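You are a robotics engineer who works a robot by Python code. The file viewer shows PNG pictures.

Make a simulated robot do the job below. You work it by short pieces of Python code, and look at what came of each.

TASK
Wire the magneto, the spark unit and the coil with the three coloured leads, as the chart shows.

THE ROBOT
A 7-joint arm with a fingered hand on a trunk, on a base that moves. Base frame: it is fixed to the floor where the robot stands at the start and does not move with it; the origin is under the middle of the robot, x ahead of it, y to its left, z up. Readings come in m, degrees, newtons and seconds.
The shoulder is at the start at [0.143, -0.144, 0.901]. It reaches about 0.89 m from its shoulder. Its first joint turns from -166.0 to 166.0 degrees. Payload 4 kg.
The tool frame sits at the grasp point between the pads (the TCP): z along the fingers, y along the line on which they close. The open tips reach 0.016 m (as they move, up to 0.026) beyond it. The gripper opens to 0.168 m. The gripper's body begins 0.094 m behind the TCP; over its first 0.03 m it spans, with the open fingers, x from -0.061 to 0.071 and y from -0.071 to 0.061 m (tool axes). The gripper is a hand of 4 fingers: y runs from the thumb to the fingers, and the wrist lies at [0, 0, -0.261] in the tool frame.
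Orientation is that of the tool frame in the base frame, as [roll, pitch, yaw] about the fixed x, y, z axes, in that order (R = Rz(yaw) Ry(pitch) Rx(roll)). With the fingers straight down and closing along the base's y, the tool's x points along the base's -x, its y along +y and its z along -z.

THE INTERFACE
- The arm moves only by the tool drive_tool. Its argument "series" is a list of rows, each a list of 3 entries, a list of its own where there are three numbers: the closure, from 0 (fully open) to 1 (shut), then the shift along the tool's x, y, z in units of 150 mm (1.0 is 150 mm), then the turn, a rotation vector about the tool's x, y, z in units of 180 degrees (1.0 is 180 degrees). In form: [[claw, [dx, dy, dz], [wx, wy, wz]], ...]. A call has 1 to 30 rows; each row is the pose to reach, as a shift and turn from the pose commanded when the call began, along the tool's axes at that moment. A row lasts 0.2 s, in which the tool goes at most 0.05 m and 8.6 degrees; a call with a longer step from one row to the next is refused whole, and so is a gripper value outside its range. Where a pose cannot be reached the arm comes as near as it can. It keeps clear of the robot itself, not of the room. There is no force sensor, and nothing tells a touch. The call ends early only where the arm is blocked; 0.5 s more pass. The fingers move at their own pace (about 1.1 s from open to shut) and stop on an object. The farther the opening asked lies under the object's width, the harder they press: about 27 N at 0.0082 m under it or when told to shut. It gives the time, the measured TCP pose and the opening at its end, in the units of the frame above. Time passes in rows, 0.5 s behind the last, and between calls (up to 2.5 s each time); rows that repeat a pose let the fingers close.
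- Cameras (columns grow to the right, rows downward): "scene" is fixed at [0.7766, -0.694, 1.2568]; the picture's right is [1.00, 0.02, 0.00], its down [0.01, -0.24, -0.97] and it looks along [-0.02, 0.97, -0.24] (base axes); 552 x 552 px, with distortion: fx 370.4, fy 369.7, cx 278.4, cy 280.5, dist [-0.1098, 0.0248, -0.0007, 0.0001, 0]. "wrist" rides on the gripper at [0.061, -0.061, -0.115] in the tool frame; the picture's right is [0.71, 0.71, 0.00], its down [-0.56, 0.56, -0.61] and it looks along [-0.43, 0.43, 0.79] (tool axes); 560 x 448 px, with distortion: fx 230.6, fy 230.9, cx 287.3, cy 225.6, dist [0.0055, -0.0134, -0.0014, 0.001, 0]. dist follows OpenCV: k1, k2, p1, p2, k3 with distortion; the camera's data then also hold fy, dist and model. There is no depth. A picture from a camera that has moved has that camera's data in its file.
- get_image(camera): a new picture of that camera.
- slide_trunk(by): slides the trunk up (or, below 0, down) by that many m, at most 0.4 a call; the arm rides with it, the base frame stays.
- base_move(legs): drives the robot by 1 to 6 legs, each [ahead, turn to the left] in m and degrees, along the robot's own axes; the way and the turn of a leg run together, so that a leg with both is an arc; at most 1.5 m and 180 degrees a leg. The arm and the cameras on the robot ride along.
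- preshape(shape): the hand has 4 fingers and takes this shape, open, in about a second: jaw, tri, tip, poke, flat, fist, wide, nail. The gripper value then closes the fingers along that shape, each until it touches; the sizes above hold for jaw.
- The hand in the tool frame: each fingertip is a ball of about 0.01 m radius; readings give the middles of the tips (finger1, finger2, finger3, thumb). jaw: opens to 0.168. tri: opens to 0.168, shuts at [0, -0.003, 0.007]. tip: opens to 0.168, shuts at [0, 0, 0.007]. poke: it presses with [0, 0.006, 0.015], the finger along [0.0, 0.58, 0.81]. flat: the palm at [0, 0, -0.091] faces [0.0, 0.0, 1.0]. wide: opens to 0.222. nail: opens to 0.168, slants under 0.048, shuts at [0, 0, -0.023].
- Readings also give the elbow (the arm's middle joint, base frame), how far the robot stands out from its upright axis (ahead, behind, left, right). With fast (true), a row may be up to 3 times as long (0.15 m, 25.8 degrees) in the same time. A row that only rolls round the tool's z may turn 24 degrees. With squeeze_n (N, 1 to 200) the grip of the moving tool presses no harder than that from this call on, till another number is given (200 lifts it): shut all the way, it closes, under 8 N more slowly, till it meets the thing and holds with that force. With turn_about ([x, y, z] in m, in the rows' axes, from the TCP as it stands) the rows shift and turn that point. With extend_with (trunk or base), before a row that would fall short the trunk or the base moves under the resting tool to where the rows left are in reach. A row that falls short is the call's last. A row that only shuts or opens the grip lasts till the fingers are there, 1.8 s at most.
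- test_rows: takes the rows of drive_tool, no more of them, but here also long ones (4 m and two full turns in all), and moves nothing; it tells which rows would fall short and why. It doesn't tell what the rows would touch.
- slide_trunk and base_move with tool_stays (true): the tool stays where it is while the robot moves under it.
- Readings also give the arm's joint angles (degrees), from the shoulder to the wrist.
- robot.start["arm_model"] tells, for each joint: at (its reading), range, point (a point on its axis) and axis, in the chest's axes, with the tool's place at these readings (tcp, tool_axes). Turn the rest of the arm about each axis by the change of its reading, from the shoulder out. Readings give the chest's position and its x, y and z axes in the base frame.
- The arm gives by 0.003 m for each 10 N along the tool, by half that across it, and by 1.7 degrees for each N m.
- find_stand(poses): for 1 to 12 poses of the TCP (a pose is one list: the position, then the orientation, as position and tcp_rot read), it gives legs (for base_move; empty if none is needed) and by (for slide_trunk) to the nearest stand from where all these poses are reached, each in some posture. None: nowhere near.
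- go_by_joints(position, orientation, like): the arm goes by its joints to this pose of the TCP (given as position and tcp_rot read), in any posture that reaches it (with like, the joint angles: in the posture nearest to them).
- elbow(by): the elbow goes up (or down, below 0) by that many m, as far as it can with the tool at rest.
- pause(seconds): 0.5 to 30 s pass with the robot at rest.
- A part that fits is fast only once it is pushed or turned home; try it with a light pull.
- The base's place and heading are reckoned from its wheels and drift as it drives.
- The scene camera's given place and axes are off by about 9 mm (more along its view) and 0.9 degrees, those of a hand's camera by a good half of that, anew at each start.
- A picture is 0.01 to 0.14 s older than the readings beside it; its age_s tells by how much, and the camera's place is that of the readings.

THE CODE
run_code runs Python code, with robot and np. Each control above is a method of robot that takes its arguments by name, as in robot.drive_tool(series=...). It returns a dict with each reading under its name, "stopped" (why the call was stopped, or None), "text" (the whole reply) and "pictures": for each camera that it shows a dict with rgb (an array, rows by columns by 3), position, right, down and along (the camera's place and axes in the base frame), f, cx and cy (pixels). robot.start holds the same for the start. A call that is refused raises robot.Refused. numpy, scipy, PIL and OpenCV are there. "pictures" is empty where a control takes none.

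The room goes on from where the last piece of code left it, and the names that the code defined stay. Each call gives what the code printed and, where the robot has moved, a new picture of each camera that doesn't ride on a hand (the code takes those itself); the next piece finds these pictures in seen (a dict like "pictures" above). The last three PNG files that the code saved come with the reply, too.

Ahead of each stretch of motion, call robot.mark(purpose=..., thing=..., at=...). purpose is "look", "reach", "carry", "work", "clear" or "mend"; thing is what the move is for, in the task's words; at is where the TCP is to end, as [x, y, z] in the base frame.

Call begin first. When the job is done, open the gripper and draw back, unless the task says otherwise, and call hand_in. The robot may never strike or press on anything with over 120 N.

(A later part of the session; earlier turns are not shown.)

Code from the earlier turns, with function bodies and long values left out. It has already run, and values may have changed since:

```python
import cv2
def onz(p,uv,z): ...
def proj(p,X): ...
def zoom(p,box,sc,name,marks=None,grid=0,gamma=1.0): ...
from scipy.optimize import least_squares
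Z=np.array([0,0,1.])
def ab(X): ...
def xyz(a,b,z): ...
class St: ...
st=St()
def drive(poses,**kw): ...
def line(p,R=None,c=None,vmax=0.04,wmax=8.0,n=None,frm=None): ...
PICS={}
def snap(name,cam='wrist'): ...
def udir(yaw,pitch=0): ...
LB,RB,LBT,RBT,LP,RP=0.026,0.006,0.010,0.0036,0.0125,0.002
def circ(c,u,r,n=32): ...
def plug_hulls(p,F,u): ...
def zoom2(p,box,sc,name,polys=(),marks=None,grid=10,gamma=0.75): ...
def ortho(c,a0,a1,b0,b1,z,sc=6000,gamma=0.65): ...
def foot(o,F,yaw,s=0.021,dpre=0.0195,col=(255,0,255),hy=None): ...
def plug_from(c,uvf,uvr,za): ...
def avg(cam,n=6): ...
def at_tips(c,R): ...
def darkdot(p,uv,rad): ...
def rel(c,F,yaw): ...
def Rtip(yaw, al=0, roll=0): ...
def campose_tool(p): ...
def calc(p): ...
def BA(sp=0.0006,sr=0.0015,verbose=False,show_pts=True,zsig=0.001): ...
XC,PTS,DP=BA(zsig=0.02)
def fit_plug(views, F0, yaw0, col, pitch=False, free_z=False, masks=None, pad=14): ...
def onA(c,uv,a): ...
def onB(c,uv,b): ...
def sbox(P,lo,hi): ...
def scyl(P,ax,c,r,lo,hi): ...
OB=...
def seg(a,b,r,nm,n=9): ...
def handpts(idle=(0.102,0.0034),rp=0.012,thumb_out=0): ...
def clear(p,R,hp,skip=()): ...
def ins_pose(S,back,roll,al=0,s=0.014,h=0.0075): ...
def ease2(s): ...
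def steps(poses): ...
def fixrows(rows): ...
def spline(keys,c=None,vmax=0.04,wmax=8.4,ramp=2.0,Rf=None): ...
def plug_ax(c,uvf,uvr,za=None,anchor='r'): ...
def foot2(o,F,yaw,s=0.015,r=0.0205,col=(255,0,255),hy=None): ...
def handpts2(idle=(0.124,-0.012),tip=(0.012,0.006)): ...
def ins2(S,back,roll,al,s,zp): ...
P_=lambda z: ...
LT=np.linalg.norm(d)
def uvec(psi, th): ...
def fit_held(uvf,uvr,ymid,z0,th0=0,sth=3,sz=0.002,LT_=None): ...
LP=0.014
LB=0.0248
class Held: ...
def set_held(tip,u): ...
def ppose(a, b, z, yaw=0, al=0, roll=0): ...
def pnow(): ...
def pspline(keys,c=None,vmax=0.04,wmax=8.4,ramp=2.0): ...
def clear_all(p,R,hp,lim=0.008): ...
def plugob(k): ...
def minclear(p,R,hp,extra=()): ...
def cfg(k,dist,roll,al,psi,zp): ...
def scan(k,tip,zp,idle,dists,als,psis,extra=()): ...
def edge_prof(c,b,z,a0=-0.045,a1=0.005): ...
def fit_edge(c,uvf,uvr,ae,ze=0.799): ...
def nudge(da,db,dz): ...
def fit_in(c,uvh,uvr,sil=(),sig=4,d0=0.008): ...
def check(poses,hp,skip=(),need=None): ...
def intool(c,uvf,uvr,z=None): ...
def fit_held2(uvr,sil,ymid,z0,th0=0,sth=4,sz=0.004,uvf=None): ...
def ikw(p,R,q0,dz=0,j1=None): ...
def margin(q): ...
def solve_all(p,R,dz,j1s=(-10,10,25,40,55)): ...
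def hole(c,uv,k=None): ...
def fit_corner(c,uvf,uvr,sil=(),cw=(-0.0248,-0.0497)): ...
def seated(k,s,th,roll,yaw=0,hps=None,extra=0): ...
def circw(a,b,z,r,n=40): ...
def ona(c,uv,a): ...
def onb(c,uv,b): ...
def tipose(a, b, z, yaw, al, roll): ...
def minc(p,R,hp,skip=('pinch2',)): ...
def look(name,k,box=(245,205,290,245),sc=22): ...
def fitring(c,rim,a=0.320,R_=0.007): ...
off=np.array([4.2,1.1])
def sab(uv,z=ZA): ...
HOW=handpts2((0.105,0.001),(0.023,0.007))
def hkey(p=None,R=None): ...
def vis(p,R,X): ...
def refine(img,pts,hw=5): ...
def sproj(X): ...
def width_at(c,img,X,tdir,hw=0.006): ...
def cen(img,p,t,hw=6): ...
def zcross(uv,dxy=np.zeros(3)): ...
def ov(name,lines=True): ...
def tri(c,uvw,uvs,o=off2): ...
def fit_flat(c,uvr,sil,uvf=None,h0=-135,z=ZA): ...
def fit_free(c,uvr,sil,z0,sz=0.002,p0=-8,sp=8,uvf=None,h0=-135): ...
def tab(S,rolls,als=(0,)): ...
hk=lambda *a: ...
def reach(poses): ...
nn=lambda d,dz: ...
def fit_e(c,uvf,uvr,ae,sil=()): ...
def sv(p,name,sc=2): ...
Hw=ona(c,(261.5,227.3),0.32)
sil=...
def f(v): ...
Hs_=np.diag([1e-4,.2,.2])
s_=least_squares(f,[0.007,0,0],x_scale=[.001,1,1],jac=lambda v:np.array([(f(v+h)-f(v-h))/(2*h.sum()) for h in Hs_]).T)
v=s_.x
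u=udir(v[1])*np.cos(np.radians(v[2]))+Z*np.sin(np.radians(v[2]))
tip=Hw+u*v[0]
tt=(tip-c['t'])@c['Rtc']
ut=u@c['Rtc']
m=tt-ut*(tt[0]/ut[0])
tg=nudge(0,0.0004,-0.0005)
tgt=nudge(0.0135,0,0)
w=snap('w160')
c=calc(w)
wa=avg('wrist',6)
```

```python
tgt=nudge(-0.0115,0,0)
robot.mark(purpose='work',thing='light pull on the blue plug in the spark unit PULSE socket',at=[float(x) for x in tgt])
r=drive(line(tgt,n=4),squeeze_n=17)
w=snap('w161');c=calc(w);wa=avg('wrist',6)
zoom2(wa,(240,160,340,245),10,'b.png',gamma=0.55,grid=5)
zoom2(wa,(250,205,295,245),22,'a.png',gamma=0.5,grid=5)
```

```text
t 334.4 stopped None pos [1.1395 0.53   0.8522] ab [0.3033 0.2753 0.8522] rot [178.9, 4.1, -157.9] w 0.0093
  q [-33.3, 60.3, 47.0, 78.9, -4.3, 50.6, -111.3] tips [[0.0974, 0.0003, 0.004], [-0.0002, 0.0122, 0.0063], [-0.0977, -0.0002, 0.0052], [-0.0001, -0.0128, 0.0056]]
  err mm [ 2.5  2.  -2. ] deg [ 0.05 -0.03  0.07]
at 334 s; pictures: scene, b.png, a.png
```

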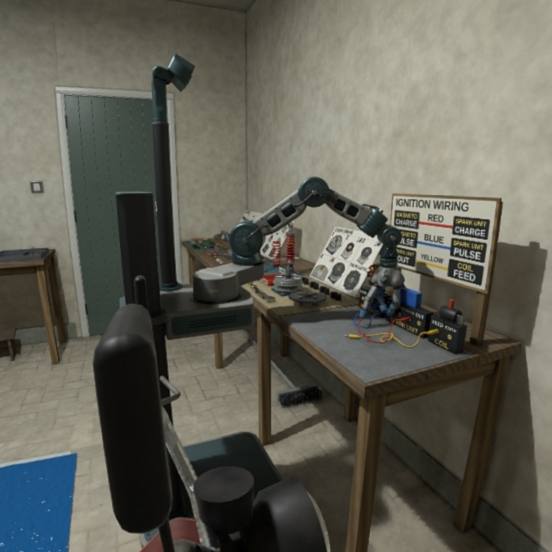

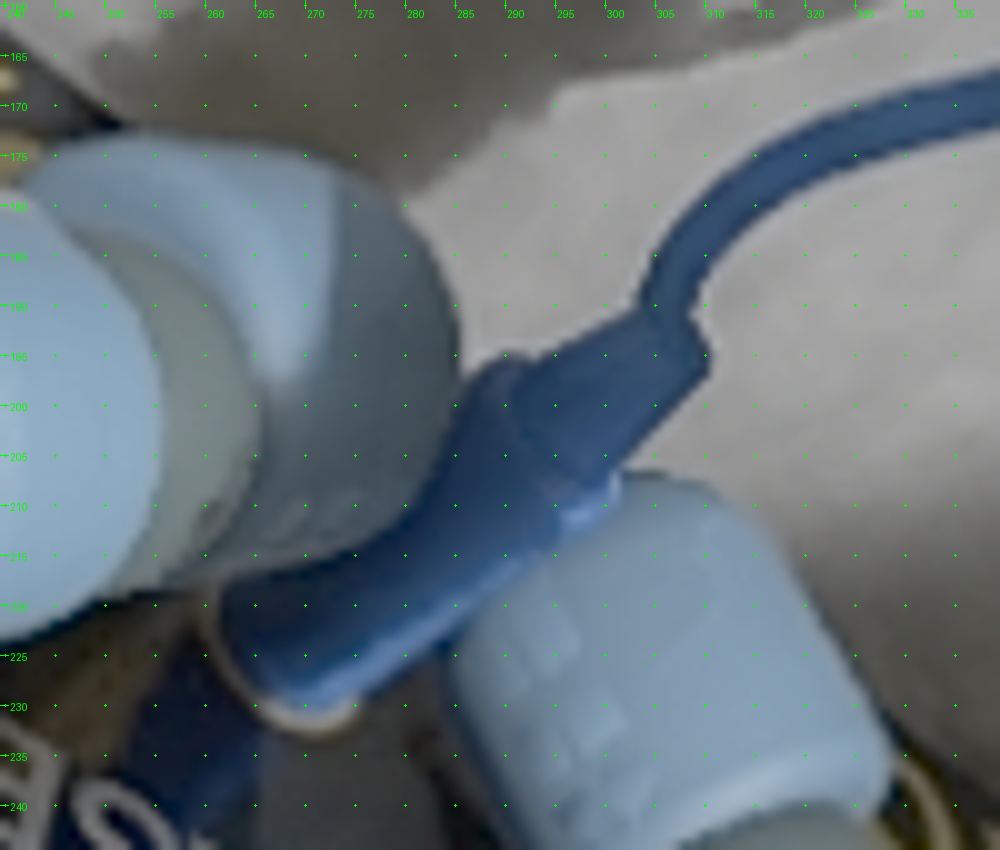

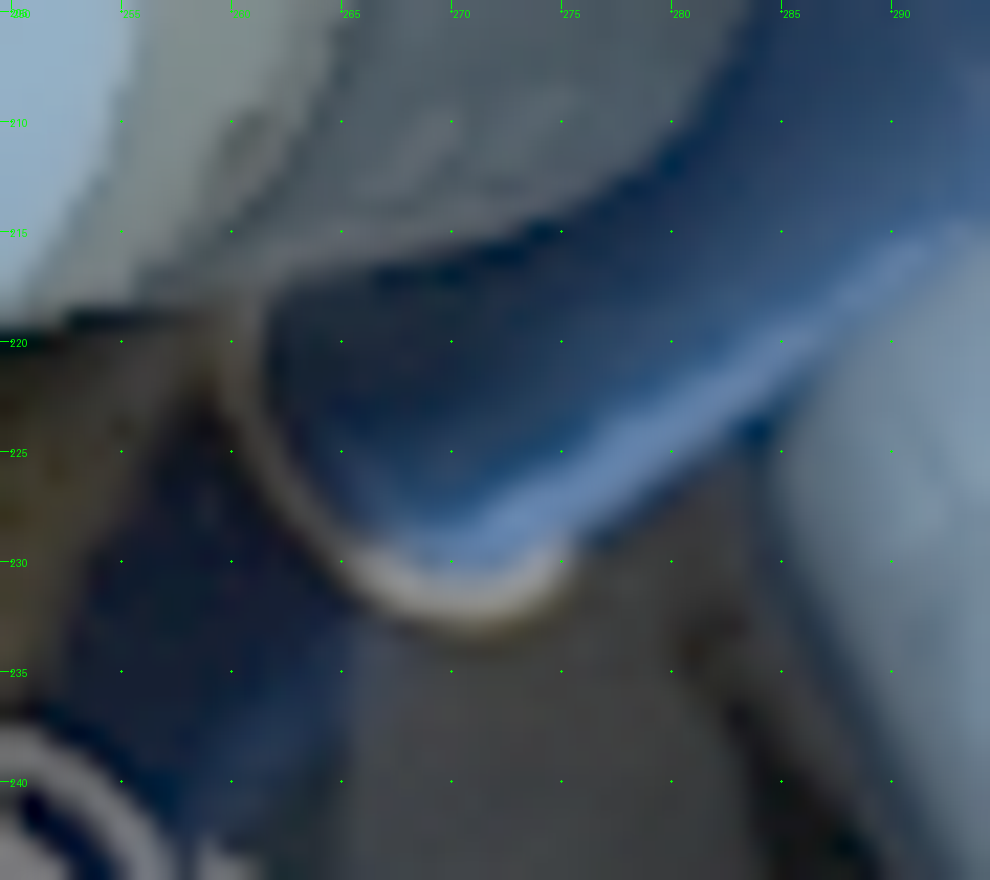

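```python
OB['s1p']=plugob('s1')
c3=calc(PICS['w153'])
im,d,px,sc_=ortho(c3,0.05,0.33,0.03,0.36,0.803,sc=3300)
im.save('o.png')
zoom2(PICS['w153'],(245,0,335,45),12,'a.png',gamma=0.7,grid=5)
sc=avg('scene',6);zoom2(sc,(325,295,455,370),8,'b.png',gamma=0.7,grid=10)
```

```text
at 334 s; pictures: o.png, a.png, b.png
```

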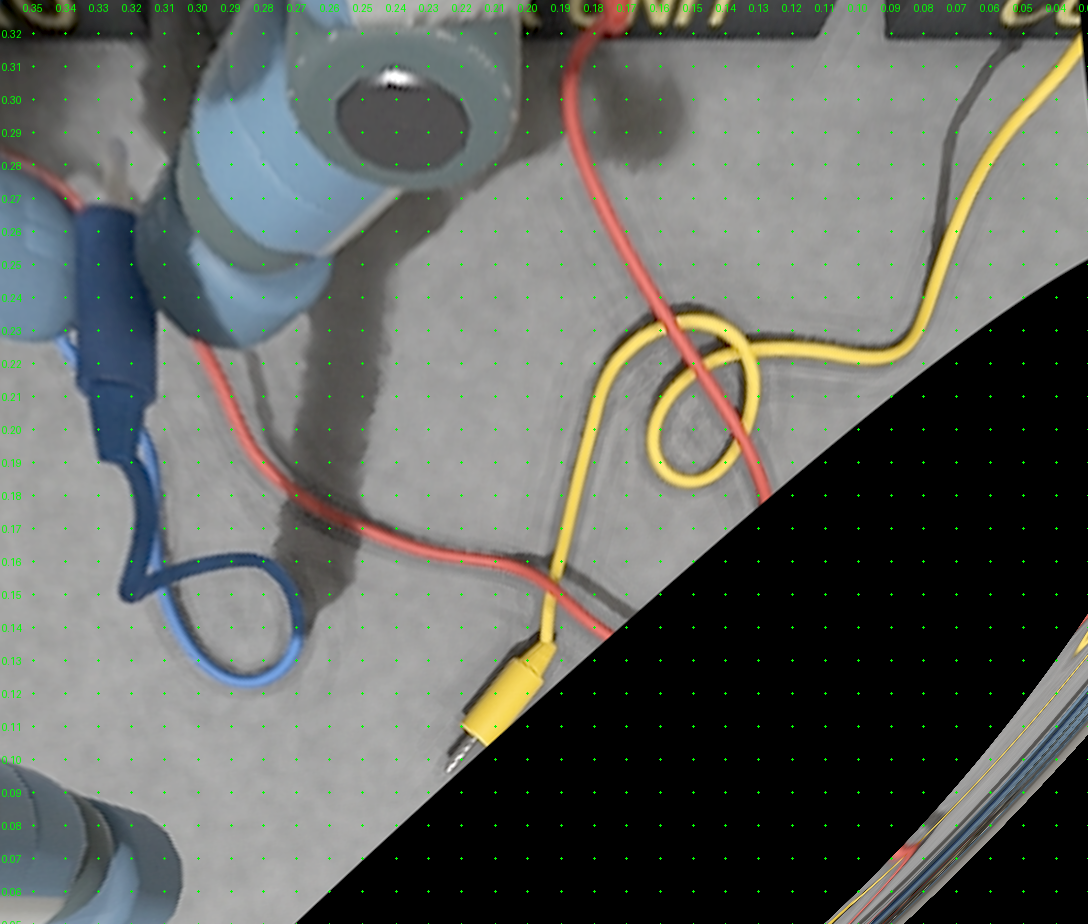

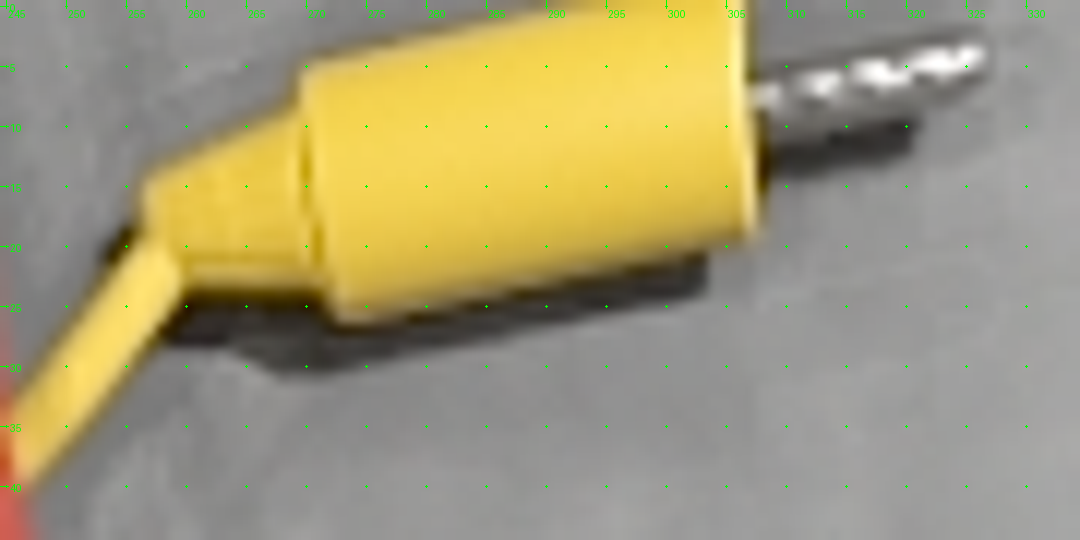

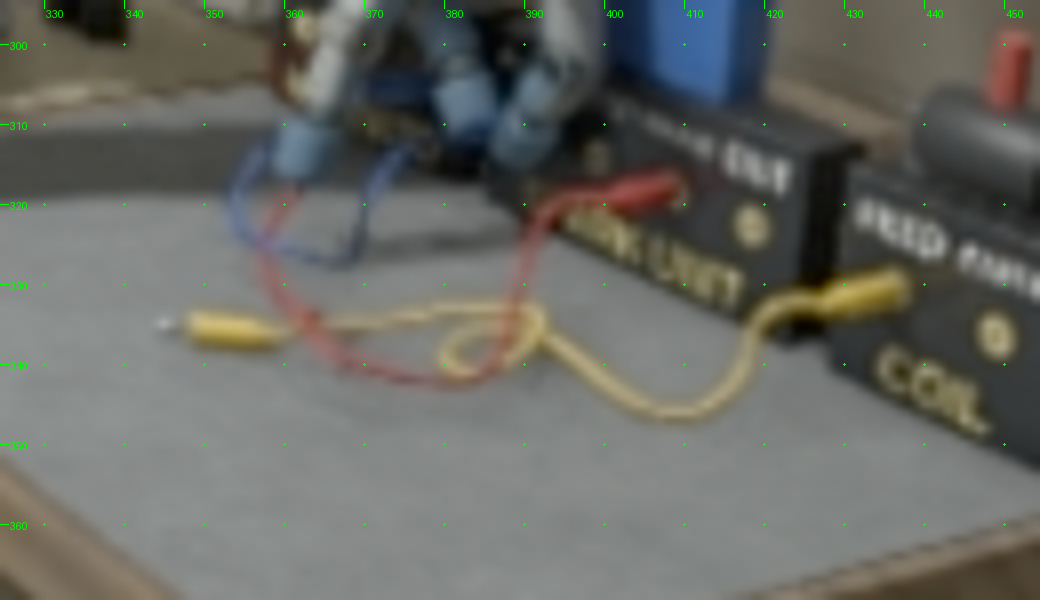

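```python
for k in list(PICS)[-48:]:
    p=PICS[k]
    if 'tips' in p:
        print(k,np.round(hkey(p['tcp'],p['Rt']),4),np.round(p['tips'][0][[0,2]],4),np.round(p['tips'][2][[0,2]],4),round(p['tips'][1][1]-p['tips'][3][1],4))
import linecache
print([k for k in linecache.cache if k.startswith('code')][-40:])
```

```text
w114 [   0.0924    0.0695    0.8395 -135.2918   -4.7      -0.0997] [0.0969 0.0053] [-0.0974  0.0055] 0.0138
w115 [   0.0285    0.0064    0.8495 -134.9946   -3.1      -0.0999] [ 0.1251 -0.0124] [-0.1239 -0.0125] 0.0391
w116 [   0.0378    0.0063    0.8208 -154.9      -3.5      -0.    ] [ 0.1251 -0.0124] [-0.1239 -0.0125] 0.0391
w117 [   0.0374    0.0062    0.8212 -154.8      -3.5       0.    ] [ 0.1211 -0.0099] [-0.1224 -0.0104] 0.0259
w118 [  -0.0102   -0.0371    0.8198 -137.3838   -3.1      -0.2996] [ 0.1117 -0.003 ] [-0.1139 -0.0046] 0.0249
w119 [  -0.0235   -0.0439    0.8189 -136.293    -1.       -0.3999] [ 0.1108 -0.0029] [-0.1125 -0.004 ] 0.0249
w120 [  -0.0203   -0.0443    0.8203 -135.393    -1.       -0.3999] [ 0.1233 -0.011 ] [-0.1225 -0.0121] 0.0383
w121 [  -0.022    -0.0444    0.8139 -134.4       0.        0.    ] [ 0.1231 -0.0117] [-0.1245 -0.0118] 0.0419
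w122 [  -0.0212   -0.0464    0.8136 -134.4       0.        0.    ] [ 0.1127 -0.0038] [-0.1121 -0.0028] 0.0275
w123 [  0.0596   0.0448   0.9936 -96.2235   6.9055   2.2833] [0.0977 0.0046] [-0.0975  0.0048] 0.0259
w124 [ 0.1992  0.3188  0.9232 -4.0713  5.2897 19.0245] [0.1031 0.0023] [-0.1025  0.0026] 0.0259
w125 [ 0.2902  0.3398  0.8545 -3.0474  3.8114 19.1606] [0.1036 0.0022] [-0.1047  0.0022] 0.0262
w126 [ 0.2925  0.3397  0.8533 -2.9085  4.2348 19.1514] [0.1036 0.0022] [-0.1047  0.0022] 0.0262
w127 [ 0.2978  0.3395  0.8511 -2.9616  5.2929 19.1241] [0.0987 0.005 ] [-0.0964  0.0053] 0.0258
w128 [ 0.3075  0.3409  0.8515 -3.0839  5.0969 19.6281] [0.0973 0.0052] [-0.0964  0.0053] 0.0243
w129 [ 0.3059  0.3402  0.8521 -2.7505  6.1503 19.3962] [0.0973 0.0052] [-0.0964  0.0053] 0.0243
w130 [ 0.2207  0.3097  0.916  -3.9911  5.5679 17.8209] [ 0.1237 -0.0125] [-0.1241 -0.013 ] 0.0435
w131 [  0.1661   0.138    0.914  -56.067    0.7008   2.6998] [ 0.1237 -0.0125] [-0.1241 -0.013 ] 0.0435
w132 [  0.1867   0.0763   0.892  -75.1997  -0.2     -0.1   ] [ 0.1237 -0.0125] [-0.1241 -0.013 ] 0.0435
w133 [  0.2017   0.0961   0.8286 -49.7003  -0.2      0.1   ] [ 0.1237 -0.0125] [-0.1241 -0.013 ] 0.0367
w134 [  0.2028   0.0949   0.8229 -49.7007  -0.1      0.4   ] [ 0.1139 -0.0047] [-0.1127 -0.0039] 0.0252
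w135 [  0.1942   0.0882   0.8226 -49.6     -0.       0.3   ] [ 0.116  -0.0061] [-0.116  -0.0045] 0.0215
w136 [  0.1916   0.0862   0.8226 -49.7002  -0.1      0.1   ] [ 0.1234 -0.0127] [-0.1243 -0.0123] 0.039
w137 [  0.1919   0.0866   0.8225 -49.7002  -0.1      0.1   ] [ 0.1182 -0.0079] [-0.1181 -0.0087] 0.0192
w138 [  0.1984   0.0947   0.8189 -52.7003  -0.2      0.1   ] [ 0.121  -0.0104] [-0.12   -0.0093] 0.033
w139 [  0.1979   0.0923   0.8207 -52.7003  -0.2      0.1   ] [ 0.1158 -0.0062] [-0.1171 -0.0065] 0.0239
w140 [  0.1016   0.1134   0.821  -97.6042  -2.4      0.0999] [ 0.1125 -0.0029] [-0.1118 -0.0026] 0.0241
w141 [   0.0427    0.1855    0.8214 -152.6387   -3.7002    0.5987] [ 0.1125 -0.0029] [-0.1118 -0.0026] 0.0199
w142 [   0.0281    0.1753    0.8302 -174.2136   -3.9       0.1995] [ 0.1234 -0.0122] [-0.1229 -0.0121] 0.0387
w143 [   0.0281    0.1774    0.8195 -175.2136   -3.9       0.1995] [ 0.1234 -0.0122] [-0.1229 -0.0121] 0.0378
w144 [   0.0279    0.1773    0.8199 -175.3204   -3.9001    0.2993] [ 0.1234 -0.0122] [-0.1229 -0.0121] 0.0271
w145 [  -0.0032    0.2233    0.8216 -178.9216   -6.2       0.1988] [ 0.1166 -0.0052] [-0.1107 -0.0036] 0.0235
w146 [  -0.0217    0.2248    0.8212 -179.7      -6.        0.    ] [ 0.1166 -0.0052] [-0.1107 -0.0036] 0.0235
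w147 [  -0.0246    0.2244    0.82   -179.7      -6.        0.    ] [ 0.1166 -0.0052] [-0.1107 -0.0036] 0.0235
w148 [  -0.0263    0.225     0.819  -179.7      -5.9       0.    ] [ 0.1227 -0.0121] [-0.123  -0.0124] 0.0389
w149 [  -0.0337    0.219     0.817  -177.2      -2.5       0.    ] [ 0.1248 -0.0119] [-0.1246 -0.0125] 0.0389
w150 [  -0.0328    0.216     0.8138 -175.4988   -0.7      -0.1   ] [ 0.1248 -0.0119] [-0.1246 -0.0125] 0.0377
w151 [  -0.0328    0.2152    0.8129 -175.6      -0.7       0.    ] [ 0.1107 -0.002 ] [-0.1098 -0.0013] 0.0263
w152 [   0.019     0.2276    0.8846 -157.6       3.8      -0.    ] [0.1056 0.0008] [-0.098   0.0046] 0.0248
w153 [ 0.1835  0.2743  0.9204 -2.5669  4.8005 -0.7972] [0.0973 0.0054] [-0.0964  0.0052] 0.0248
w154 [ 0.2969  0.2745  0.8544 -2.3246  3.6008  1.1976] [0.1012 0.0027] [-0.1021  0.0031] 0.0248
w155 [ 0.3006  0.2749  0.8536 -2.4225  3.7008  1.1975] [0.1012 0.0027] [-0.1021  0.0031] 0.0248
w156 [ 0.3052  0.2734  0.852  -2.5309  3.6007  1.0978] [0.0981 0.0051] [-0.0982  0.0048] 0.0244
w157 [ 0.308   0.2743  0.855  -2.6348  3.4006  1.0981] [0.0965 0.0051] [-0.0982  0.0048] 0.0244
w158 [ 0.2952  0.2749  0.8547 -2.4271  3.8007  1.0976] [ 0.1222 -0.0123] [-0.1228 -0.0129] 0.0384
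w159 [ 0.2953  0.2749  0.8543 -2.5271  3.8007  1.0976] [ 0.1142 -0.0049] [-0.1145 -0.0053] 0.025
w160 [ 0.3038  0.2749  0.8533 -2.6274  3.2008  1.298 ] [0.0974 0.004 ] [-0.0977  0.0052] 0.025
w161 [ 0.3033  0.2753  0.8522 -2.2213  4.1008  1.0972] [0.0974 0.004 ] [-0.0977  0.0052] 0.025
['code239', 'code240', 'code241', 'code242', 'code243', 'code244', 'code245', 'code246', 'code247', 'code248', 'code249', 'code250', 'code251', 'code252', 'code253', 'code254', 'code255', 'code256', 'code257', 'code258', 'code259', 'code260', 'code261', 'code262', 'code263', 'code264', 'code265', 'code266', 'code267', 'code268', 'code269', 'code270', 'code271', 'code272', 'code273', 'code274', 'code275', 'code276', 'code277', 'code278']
at 334 s; pictures: none, as the robot has not moved
```

```python
s=avg('scene',10)
zoom2(s,(345,310,405,352),17,'b.png',gamma=0.7,grid=5)
tp,u,hdg=fit_flat(c3,(258,18.8),[(269.5,5.5),(280,2.6),(272.5,26.3),(285,23.8),(297,21.2),(307,18.8),(307.3,8)],uvf=(326.5,4.6),h0=143)
# red lead in the wrist picture w153 (px)
redw=[(166,165),(164,140),(161,100),(158,80),(154,50),(150,15),(237,2),(244,40),(262,75),(282,112),(294,148)]
for uv in redw:
    out=[]
    for z in (0.803,0.81,0.82,0.83):
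        X=onz(c3,uv,z);out.append(np.round(proj(s,X)[0]-off,1))
    print(uv,ab(onz(c3,uv,0.81)),out)
print(proj(s,tp)[0]-off,proj(s,tp-u*LT)[0]-off,proj(s,PTS['s4'])[0]-off)
```

```text
tip [0.0963 0.2247 0.807 ] heading 141.0 s14 [0.1181 0.2071 0.807 ] [-0.  -0.3 -0.4  0.1 -0.9  0.2  0.6  0.3 -1.9  0.3 -0.3]
(166, 165) [0.2923 0.1922 0.81  ] [array([400.1, 330.1]), array([398.7, 328.3]), array([396.7, 325.7]), array([394.7, 323.1])]
(164, 140) [0.2674 0.1797 0.81  ] [array([396.7, 332.7]), array([395.4, 330.8]), array([393.5, 328. ]), array([391.7, 325.3])]
(161, 100) [0.2344 0.1632 0.81  ] [array([392. , 336.2]), array([390.8, 334.1]), array([389.1, 331.2]), array([387.4, 328.2])]
(158, 80) [0.2212 0.1551 0.81  ] [array([390.4, 337.8]), array([389.2, 335.7]), array([387.6, 332.6]), array([385.9, 329.6])]
(154, 50) [0.2033 0.1445 0.81  ] [array([388., 340.]), array([386.9, 337.8]), array([385.4, 334.6]), array([383.8, 331.4])]
(150, 15) [0.1849 0.1339 0.81  ] [array([385.5, 342.3]), array([384.4, 340. ]), array([383. , 336.7]), array([381.5, 333.3])]
(237, 2) [0.1368 0.1781 0.81  ] [array([363.3, 339.6]), array([362.9, 337.4]), array([362.4, 334.2]), array([361.9, 331.1])]
(244, 40) [0.1505 0.194  0.81  ] [array([363.8, 337. ]), array([363.5, 334.9]), array([363. , 331.9]), array([362.4, 328.9])]
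(262, 75) [0.1588 0.2177 0.81  ] [array([361.4, 333.9]), array([361.1, 332. ]), array([360.7, 329.1]), array([360.3, 326.3])]
(282, 112) [0.1683 0.2476 0.81  ] [array([358.3, 330.2]), array([358.1, 328.4]), array([357.8, 325.8]), array([357.6, 323.2])]
(294, 148) [0.1844 0.2774 0.81  ] [array([357. , 326.4]), array([356.9, 324.8]), array([356.7, 322.4]), array([356.4, 320. ])]
[343.5395 335.1238] [359.1549 336.6505] [418.2791 322.6662]
at 334 s; pictures: b.png
```

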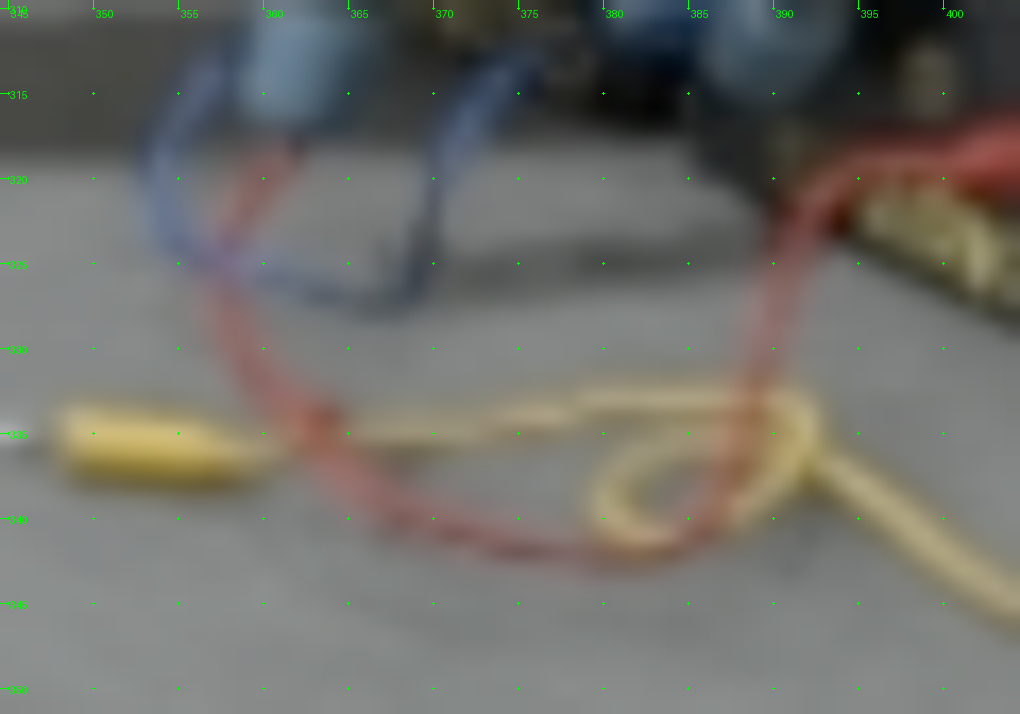

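```python
k0=hkey();print(np.round(k0,4))
p0=nudge(0.0012,0,0)
Popen=[(p0,st.R,1.0),(p0,st.R,0.86),(p0,st.R,0.86)]
k1=hkey(p0,st.R)
m=ab(tp-u*(LP+0.015));print(m)
keys=[(0,*k1,0.86),(0.6,0.293,0.275,0.873,-2.3,4,1,0.86),(1.2,0.275,0.274,0.898,-2.3,4,1,0.86),(2.0,0.235,0.268,0.912,-12,3,0,0.87),(3.2,0.175,0.245,0.912,-75,0,0,0.88),(4.4,0.135,0.22,0.893,-150,-2,0,0.885),(5.4,m[0]+0.003,m[1],0.862,-205,-3.5,0,0.885),(6.1,m[0]+0.001,m[1],0.834,-219,-4,0,0.885)]
P=spline(keys,vmax=0.03,wmax=8.5,ramp=2);print(len(P));steps(Popen+P)
check(P,HOW,skip=('s1p',))
check(P[1:],HOW)
for p in P[:8]: print(np.round(hkey(p[0],p[1]),3),clear_all(p[0],p[1],HOW,0.012))
print(reach(Popen+P[:26]));print(reach(P[2:]) if len(P)<=32 else reach(P[::2]+[P[-1]]))
```

```text
[ 0.3002  0.2745  0.8542 -2.2898  4.0484  1.0609]
[0.1188 0.2064 0.807 ]
30
max step 0.0293 8.5
clearance (np.float64(-0.0129), 'box', 'idleF', 4)
clearance (np.float64(-0.0129), 'box', 'idleF', 3)
[ 0.299  0.275  0.861 -2.296  4.02   1.026] {'spark/pinch2': 9.1, 'mag/pinch2': 10.3, 's1p/pinch2': 7.5}
[ 0.289  0.275  0.881 -2.3    4.     1.   ] {}
[ 0.268  0.273  0.902 -2.839  3.936  0.893] {}
[ 0.244  0.27   0.911 -8.998  3.277  0.108] {'box/idleF': -3.8}
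[  0.226   0.266   0.912 -17.017   2.649   0.   ] {'box/idleF': -6.1}
[  0.215   0.262   0.912 -25.426   2.173   0.   ] {'box/idleF': 9.8}
[  0.207   0.259   0.912 -33.86    1.744   0.   ] {}
[  0.2     0.256   0.912 -42.301   1.344   0.   ] {}
every row is in reach

every row is in reach
at 334 s; pictures: scene
```

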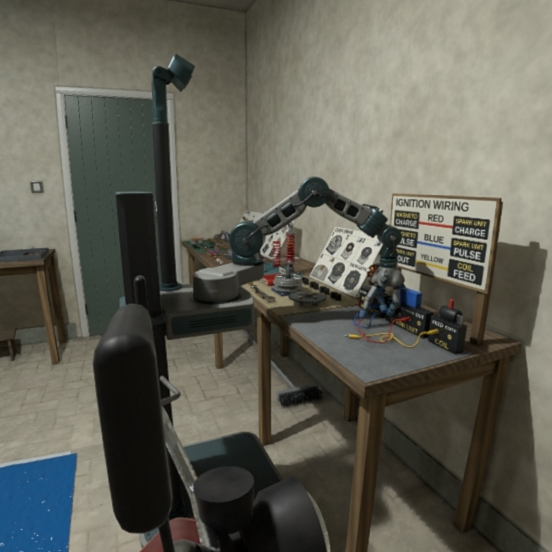

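```python
keys=[(0,*k1,0.86),(0.6,0.293,0.275,0.873,-2.3,4,1,0.86),(1.2,0.275,0.276,0.897,-2.0,4,1,0.86),(1.9,0.228,0.277,0.908,-2.5,3,0,0.87),(2.5,0.195,0.27,0.908,-18,2,0,0.87),(3.4,0.165,0.248,0.906,-78,0,0,0.88),(4.4,0.135,0.22,0.891,-150,-2,0,0.885),(5.4,m[0]+0.003,m[1],0.862,-205,-3.5,0,0.885),(6.1,m[0]+0.001,m[1],0.834,-219,-4,0,0.885)]
P=spline(keys,vmax=0.034,wmax=8.5,ramp=2);print(len(P));steps(Popen+P)
check(P,HOW,skip=('s1p','spark','mag'))
for p in P[:9]+P[-3:]: print(np.round(hkey(p[0],p[1]),3),clear_all(p[0],p[1],HOW,0.015))
print(reach(Popen+P[:26]));print(reach(P[2:]))
```

```text
31
max step 0.0335 8.4
clearance (np.float64(0.0095), 'box', 'idleF', 4)
[ 0.299  0.275  0.862 -2.298  4.018  1.022] {'spark/pinch2': 9.5, 'mag/pinch1': 14.6, 'mag/pinch2': 10.6, 'box/idleF': 14.5, 's1p/pinch2': 8.0}
[ 0.287  0.275  0.884 -2.178  4.     1.   ] {}
[ 0.26   0.276  0.903 -2.067  3.787  0.695] {'spark/idleF': 12.9}
[ 0.227  0.277  0.908 -2.54   2.975  0.   ] {}
[  0.206   0.274   0.908 -10.002   2.4     0.   ] {'box/idleF': 12.6}
[  0.195   0.27    0.908 -18.345   1.982   0.   ] {}
[  0.188   0.267   0.908 -26.722   1.624   0.   ] {}
[  0.183   0.263   0.908 -35.107   1.325   0.   ] {}
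[  0.179   0.26    0.907 -43.492   1.05    0.   ] {}
[  0.121   0.206   0.854 148.809  -3.704   0.   ] {}
[  0.12    0.206   0.841 142.643  -3.921   0.   ] {}
[  0.12    0.206   0.834 141.     -4.      0.   ] {'table/idleF': 13.7}
every row is in reach

every row is in reach
at 334 s; pictures: scene
```

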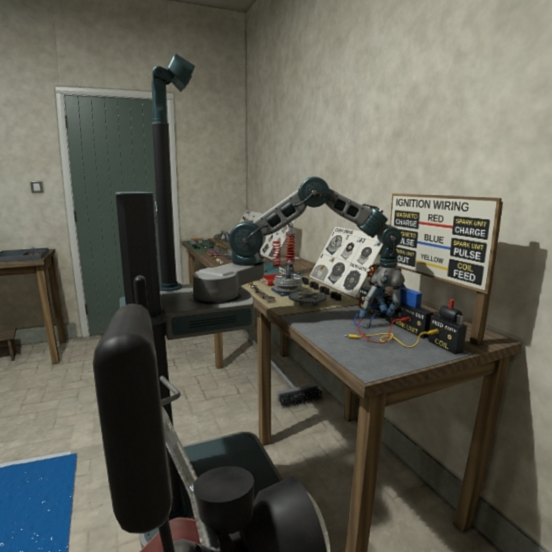

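```python
robot.mark(purpose='clear',thing='blue plug in the spark unit PULSE socket',at=P[3][0].tolist())
r=drive(Popen+P[:4],squeeze_n=12)
w=snap('w162');sv(w,'a.png')
robot.mark(purpose='reach',thing='yellow lead, second plug',at=xyz(m[0],m[1],0.8187).tolist())
r=drive(P[4:])
w=snap('w163');c=calc(w);wa=avg('wrist',4);sv(wa,'w.png')
zoom2(wa,(230,150,350,260),8,'b.png',polys=plug_hulls(c,tp-u*LP,u),gamma=0.7)
```

```text
t 336.9 stopped None pos [1.0692 0.5009 0.9074] ab [0.2273 0.2778 0.9074] rot [179.8, 3.0, -158.1] w 0.0229
  q [-41.6, 73.2, 32.2, 92.8, -2.8, 52.4, -116.9] tips [[0.122, 0.0003, -0.0111], [-0.0007, 0.013, 0.0036], [-0.121, -0.0003, -0.01], [0.0, -0.0163, 0.0036]]
  err mm [-0.1  0.9 -0.6] deg [0.19 0.05 0.05]
t 342.7 stopped None pos [0.9977 0.3911 0.8344] ab [0.1168 0.2074 0.8344] rot [-179.9, -3.7, -14.7] w 0.0205
  q [-41.5, 88.9, 33.0, 108.7, -0.6, 34.5, 82.0] tips [[0.124, 0.0004, -0.0127], [0.0009, 0.0193, 0.0061], [-0.1244, 0.0004, -0.0133], [-0.0002, -0.0205, 0.0064]]
  err mm [-3.2 -0.4  0.4] deg [ 0.17  0.27 -0.09]
at 343 s; pictures: scene, a.png, w.png, b.png
```

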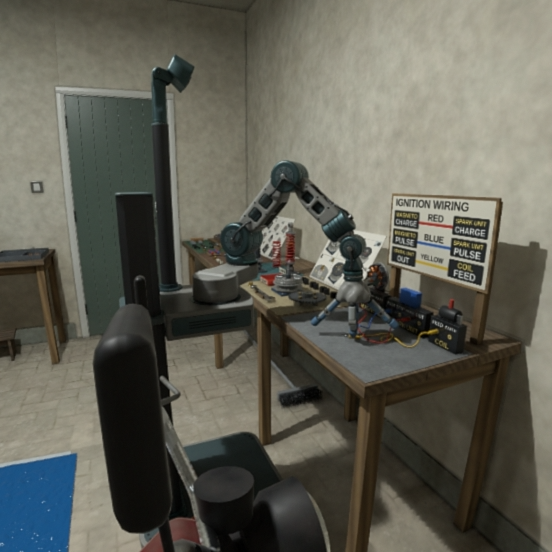

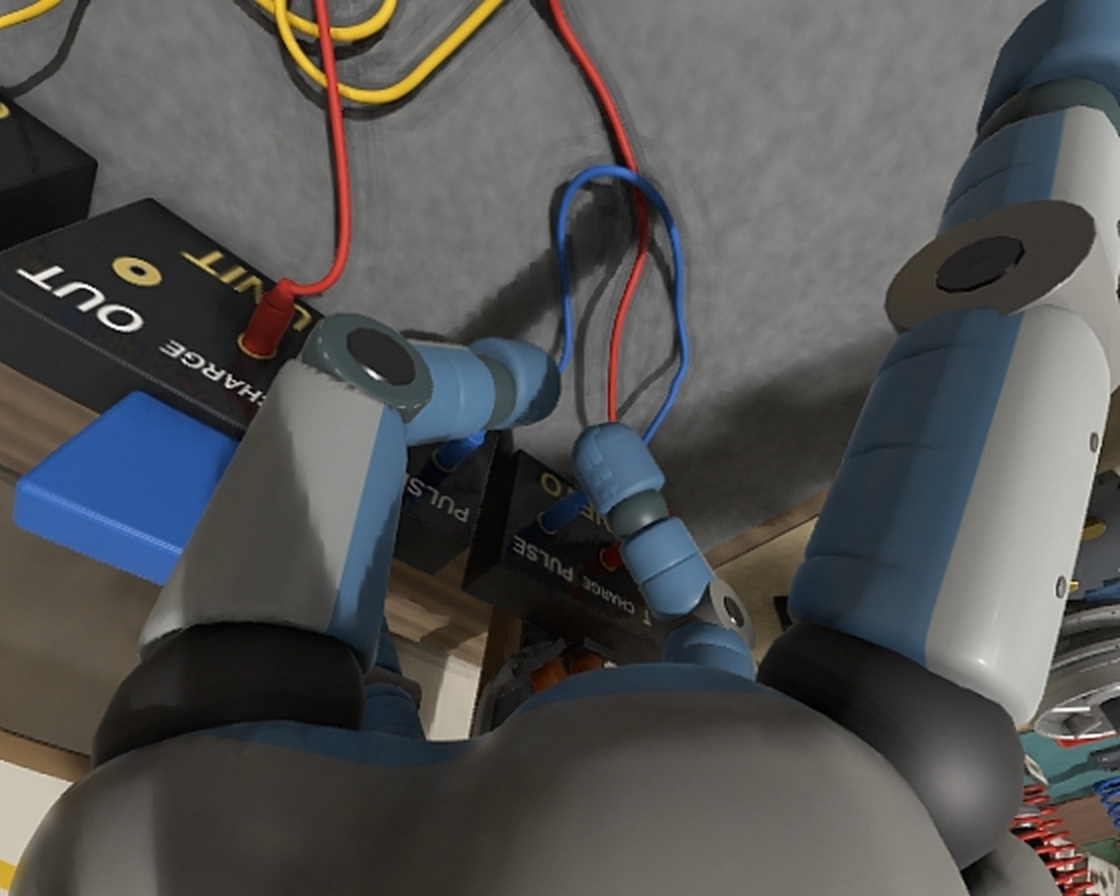

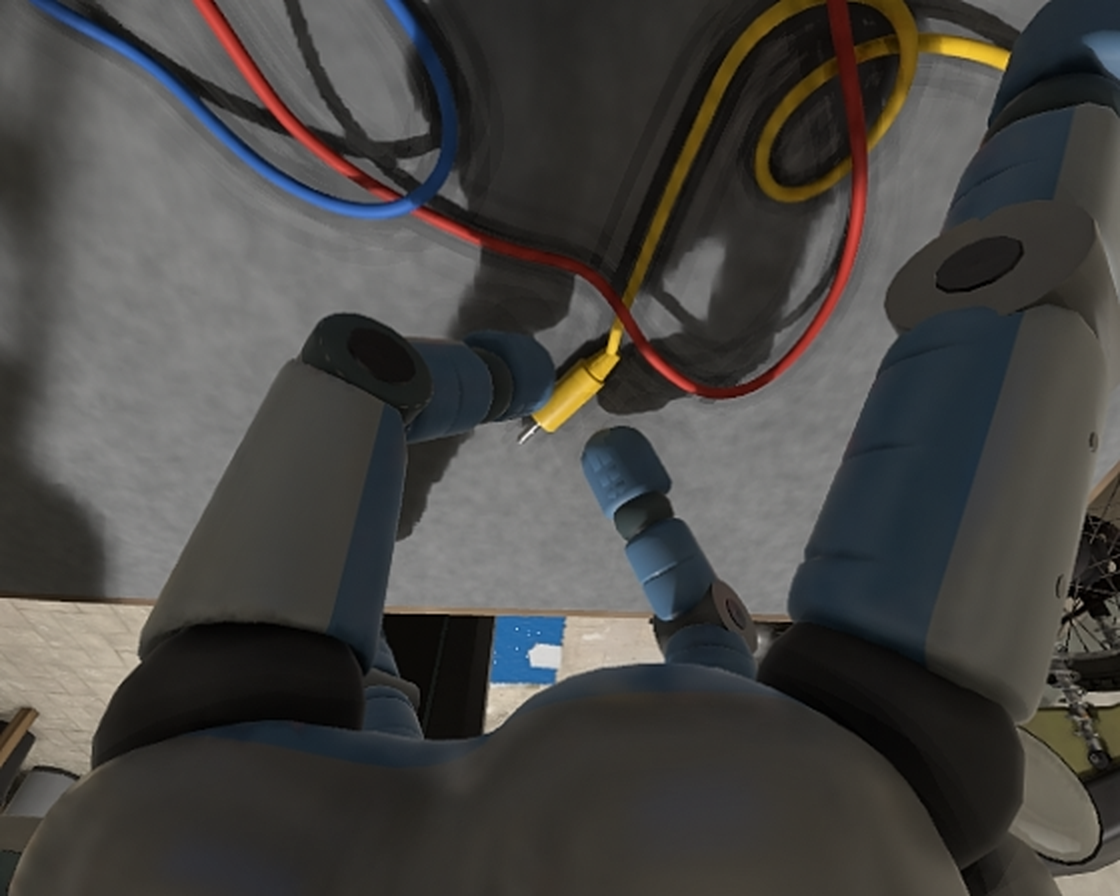

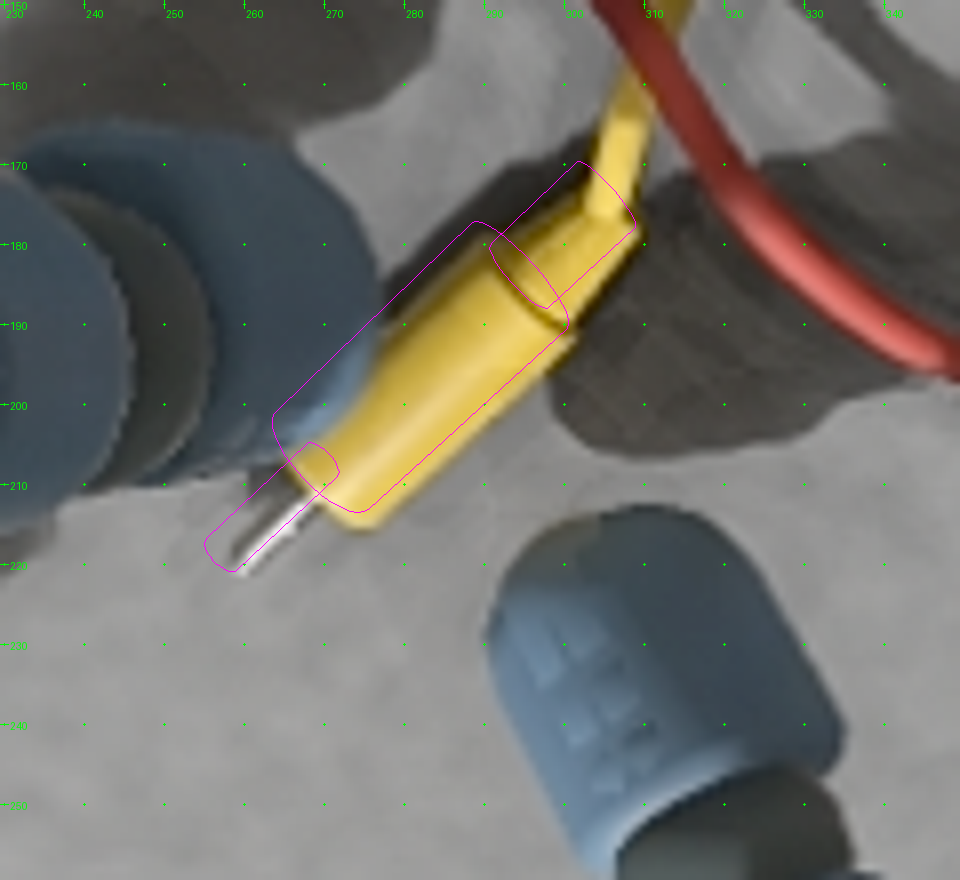

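```python
tp,u,hdg=fit_flat(c,(306,176.3),[(279,189.5),(285,183.8),(290,180.3),(301.5,192),(294,199.5),(285,208),(275,215.8),(270,213)],uvf=(258.2,220.2),h0=141)
m=tp-u*(LP+0.015);print(np.round((m-c['t'])@c['Rtc']*1000,1),ab(m),ab(c['t']))
# where the pinch line would meet the plug with the hand tilted 4 deg nose down
R0=Rtip(hdg,-4,0);want=m-R0@np.array([0,0,0.013]);dl=(ab(want)-ab(c['t']))[:2];print(dl)
p1=xyz(ab(st.p)[0]+dl[0],ab(st.p)[1]+dl[1],0.8189)
r=drive(line(p1,R0,0.885,n=3))
w=snap('w164');c=calc(w);zoom(w,(220,150,360,260),7,'a.png',grid=10,gamma=0.7)
d=(m-c['t'])@c['Rtc'];print(np.round(d*1000,1))
if abs(d[1])<0.0028 and abs(d[0])<0.004 and d[2]<0.0145:
    r=drive([(st.p,st.R,1.0)],squeeze_n=3)
    w=snap('w165');c=calc(w);zoom(w,(220,150,360,260),7,'b.png',grid=10,gamma=0.7)
```

```text
tip [0.0946 0.2239 0.807 ] heading 140.8 s14 [0.1163 0.2062 0.807 ] [ 0.3  0.3 -0.8 -0.8  0.9 -0.4 -0.3 -0.9 -0.4 -0.1 -0.1  1.1]
[-0.7  1.4 28.2] [0.117  0.2056 0.807 ] [0.1171 0.2075 0.8351]
[-0.0007 -0.0013]
t 344.0 stopped None pos [0.9986 0.3905 0.8197] ab [0.1174 0.2065 0.8197] rot [179.9, -3.8, -15.1] w 0.0205
  q [-41.0, 88.6, 35.3, 108.6, -0.5, 32.3, 82.2] tips [[0.124, 0.0004, -0.0127], [0.0009, 0.0193, 0.0061], [-0.1244, 0.0004, -0.0133], [-0.0002, -0.0205, 0.0064]]
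  err mm [-2.1  0.5  0.8] deg [-0.04  0.22 -0.33]
[-0.1  0.6 12.5]
t 345.3 stopped None pos [0.9984 0.3907 0.82  ] ab [0.1173 0.2067 0.82  ] rot [179.9, -4.0, -15.1] w 0.005
  q [-41.1, 88.5, 35.3, 108.6, -0.5, 32.3, 82.3] tips [[0.1184, 0.0006, -0.0079], [-0.0006, 0.0124, 0.0073], [-0.1182, -0.0002, -0.0082], [-0.0008, -0.0122, 0.0069]]
  err mm [-2.3  0.7  1.1] deg [-0.1   0.03 -0.33]
at 345 s; pictures: scene, a.png, b.png
```

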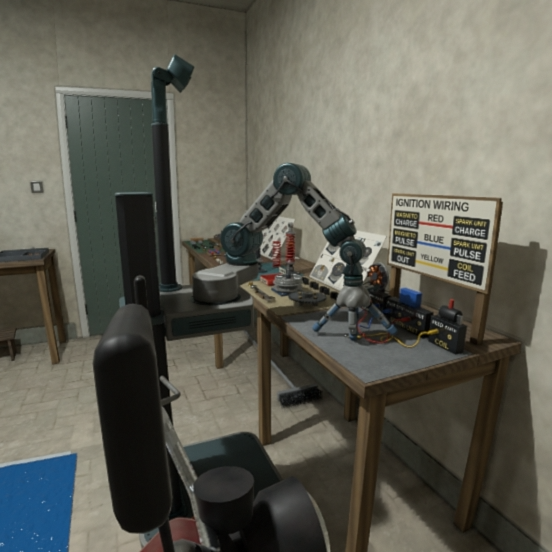

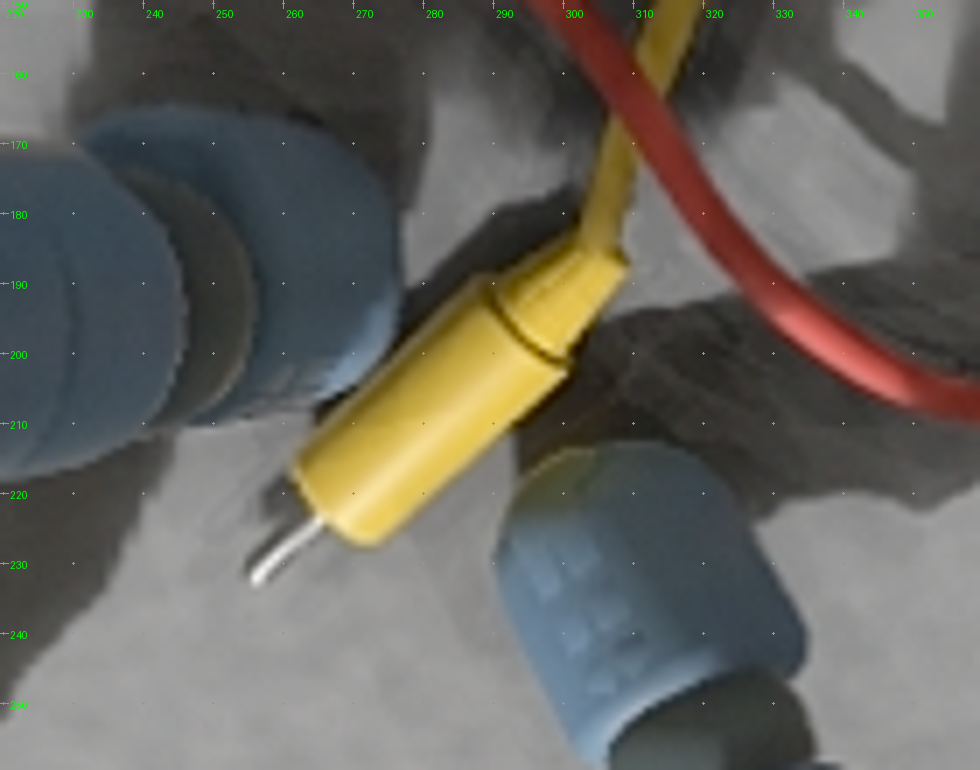

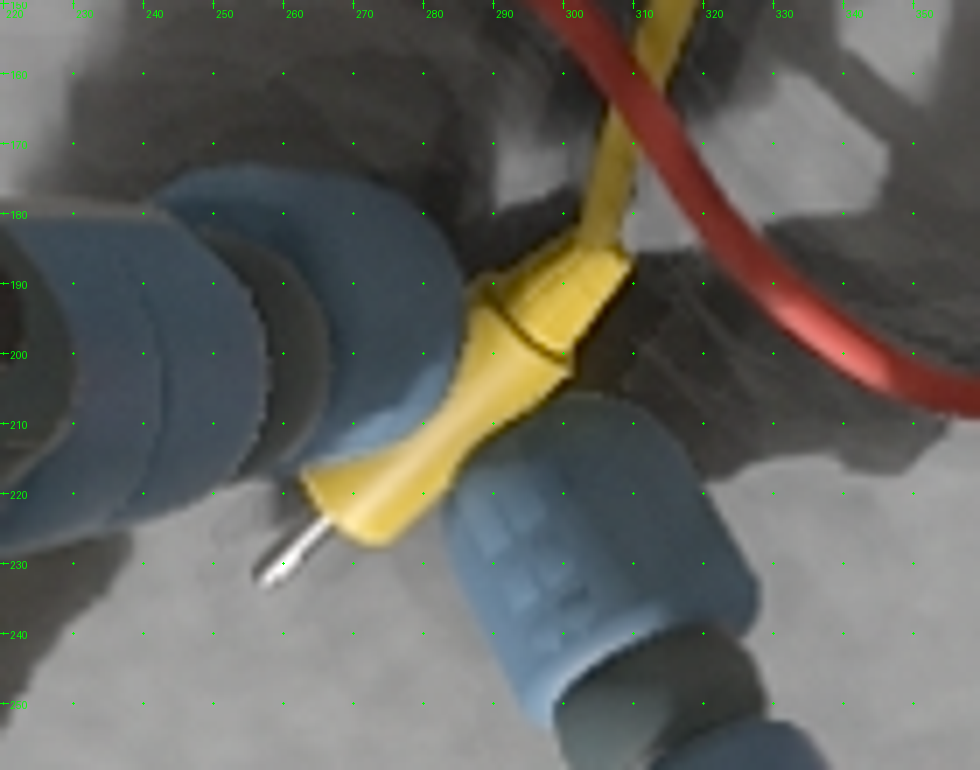

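```python
k0=hkey();k0[3]-=360;print(np.round(k0,4))
keys=[(0,*k0),(1,0.092,0.214,0.8187,-203,-4,0),(2,0.066,0.198,0.8186,-184,-4,0),(3,0.048,0.155,0.8185,-166,-4,0),(4.2,0.034,0.09,0.8184,-150,-4,0),(5.4,0.018,0.02,0.8183,-141,-4,0),(6.1,0.005,-0.017,0.8183,-137,-3.5,0),(6.6,-0.0085,-0.0375,0.8183,-136,-3,0)]
P=spline(keys,c=1.0,vmax=0.013,wmax=7,ramp=2.5);print(len(P));steps(P);print(reach(P))
n1=12;print(np.round(hkey(*P[n1-1][:2]),3))
robot.mark(purpose='carry',thing='yellow lead, second plug (slide to the bench corner for a deeper grip)',at=xyz(-0.0192,-0.0472,0.8185).tolist())
P1=spline(keys[:4]+[(3.6,0.041,0.122,0.8185,-157,-4,0)],c=1.0,vmax=0.012,wmax=7,ramp=2.5);print(len(P1))
r=drive(P1)
w=snap('w166');c=calc(w);sv(w,'w.png');zoom(w,(220,150,360,260),7,'b.png',grid=10,gamma=0.7)
s=avg('scene',4);zoom(s,(330,300,450,385),8,'c.png',gamma=0.7,grid=10)
```

```text
[   0.1191    0.2052    0.8189 -219.1728   -4.        0.    ]
28
max step 0.0129 6.3
every row is in reach

[   0.045    0.143    0.818 -162.205   -4.       0.   ]
16
t 348.8 stopped None pos [0.9607 0.2836 0.82  ] ab [0.0387 0.1248 0.82  ] rot [-179.7, -4.0, 47.1] w 0.0044
  q [-35.5, 102.2, 39.6, 101.3, -5.0, 39.3, 3.7] tips [[0.112, 0.0003, -0.0033], [0.0002, 0.0107, 0.007], [-0.1123, 0.0, -0.0031], [-0.0008, -0.0122, 0.0069]]
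  err mm [-3.2  1.6  1.5] deg [ 0.2   0.22 -0.28]
at 349 s; pictures: scene, w.png, b.png, c.png
```

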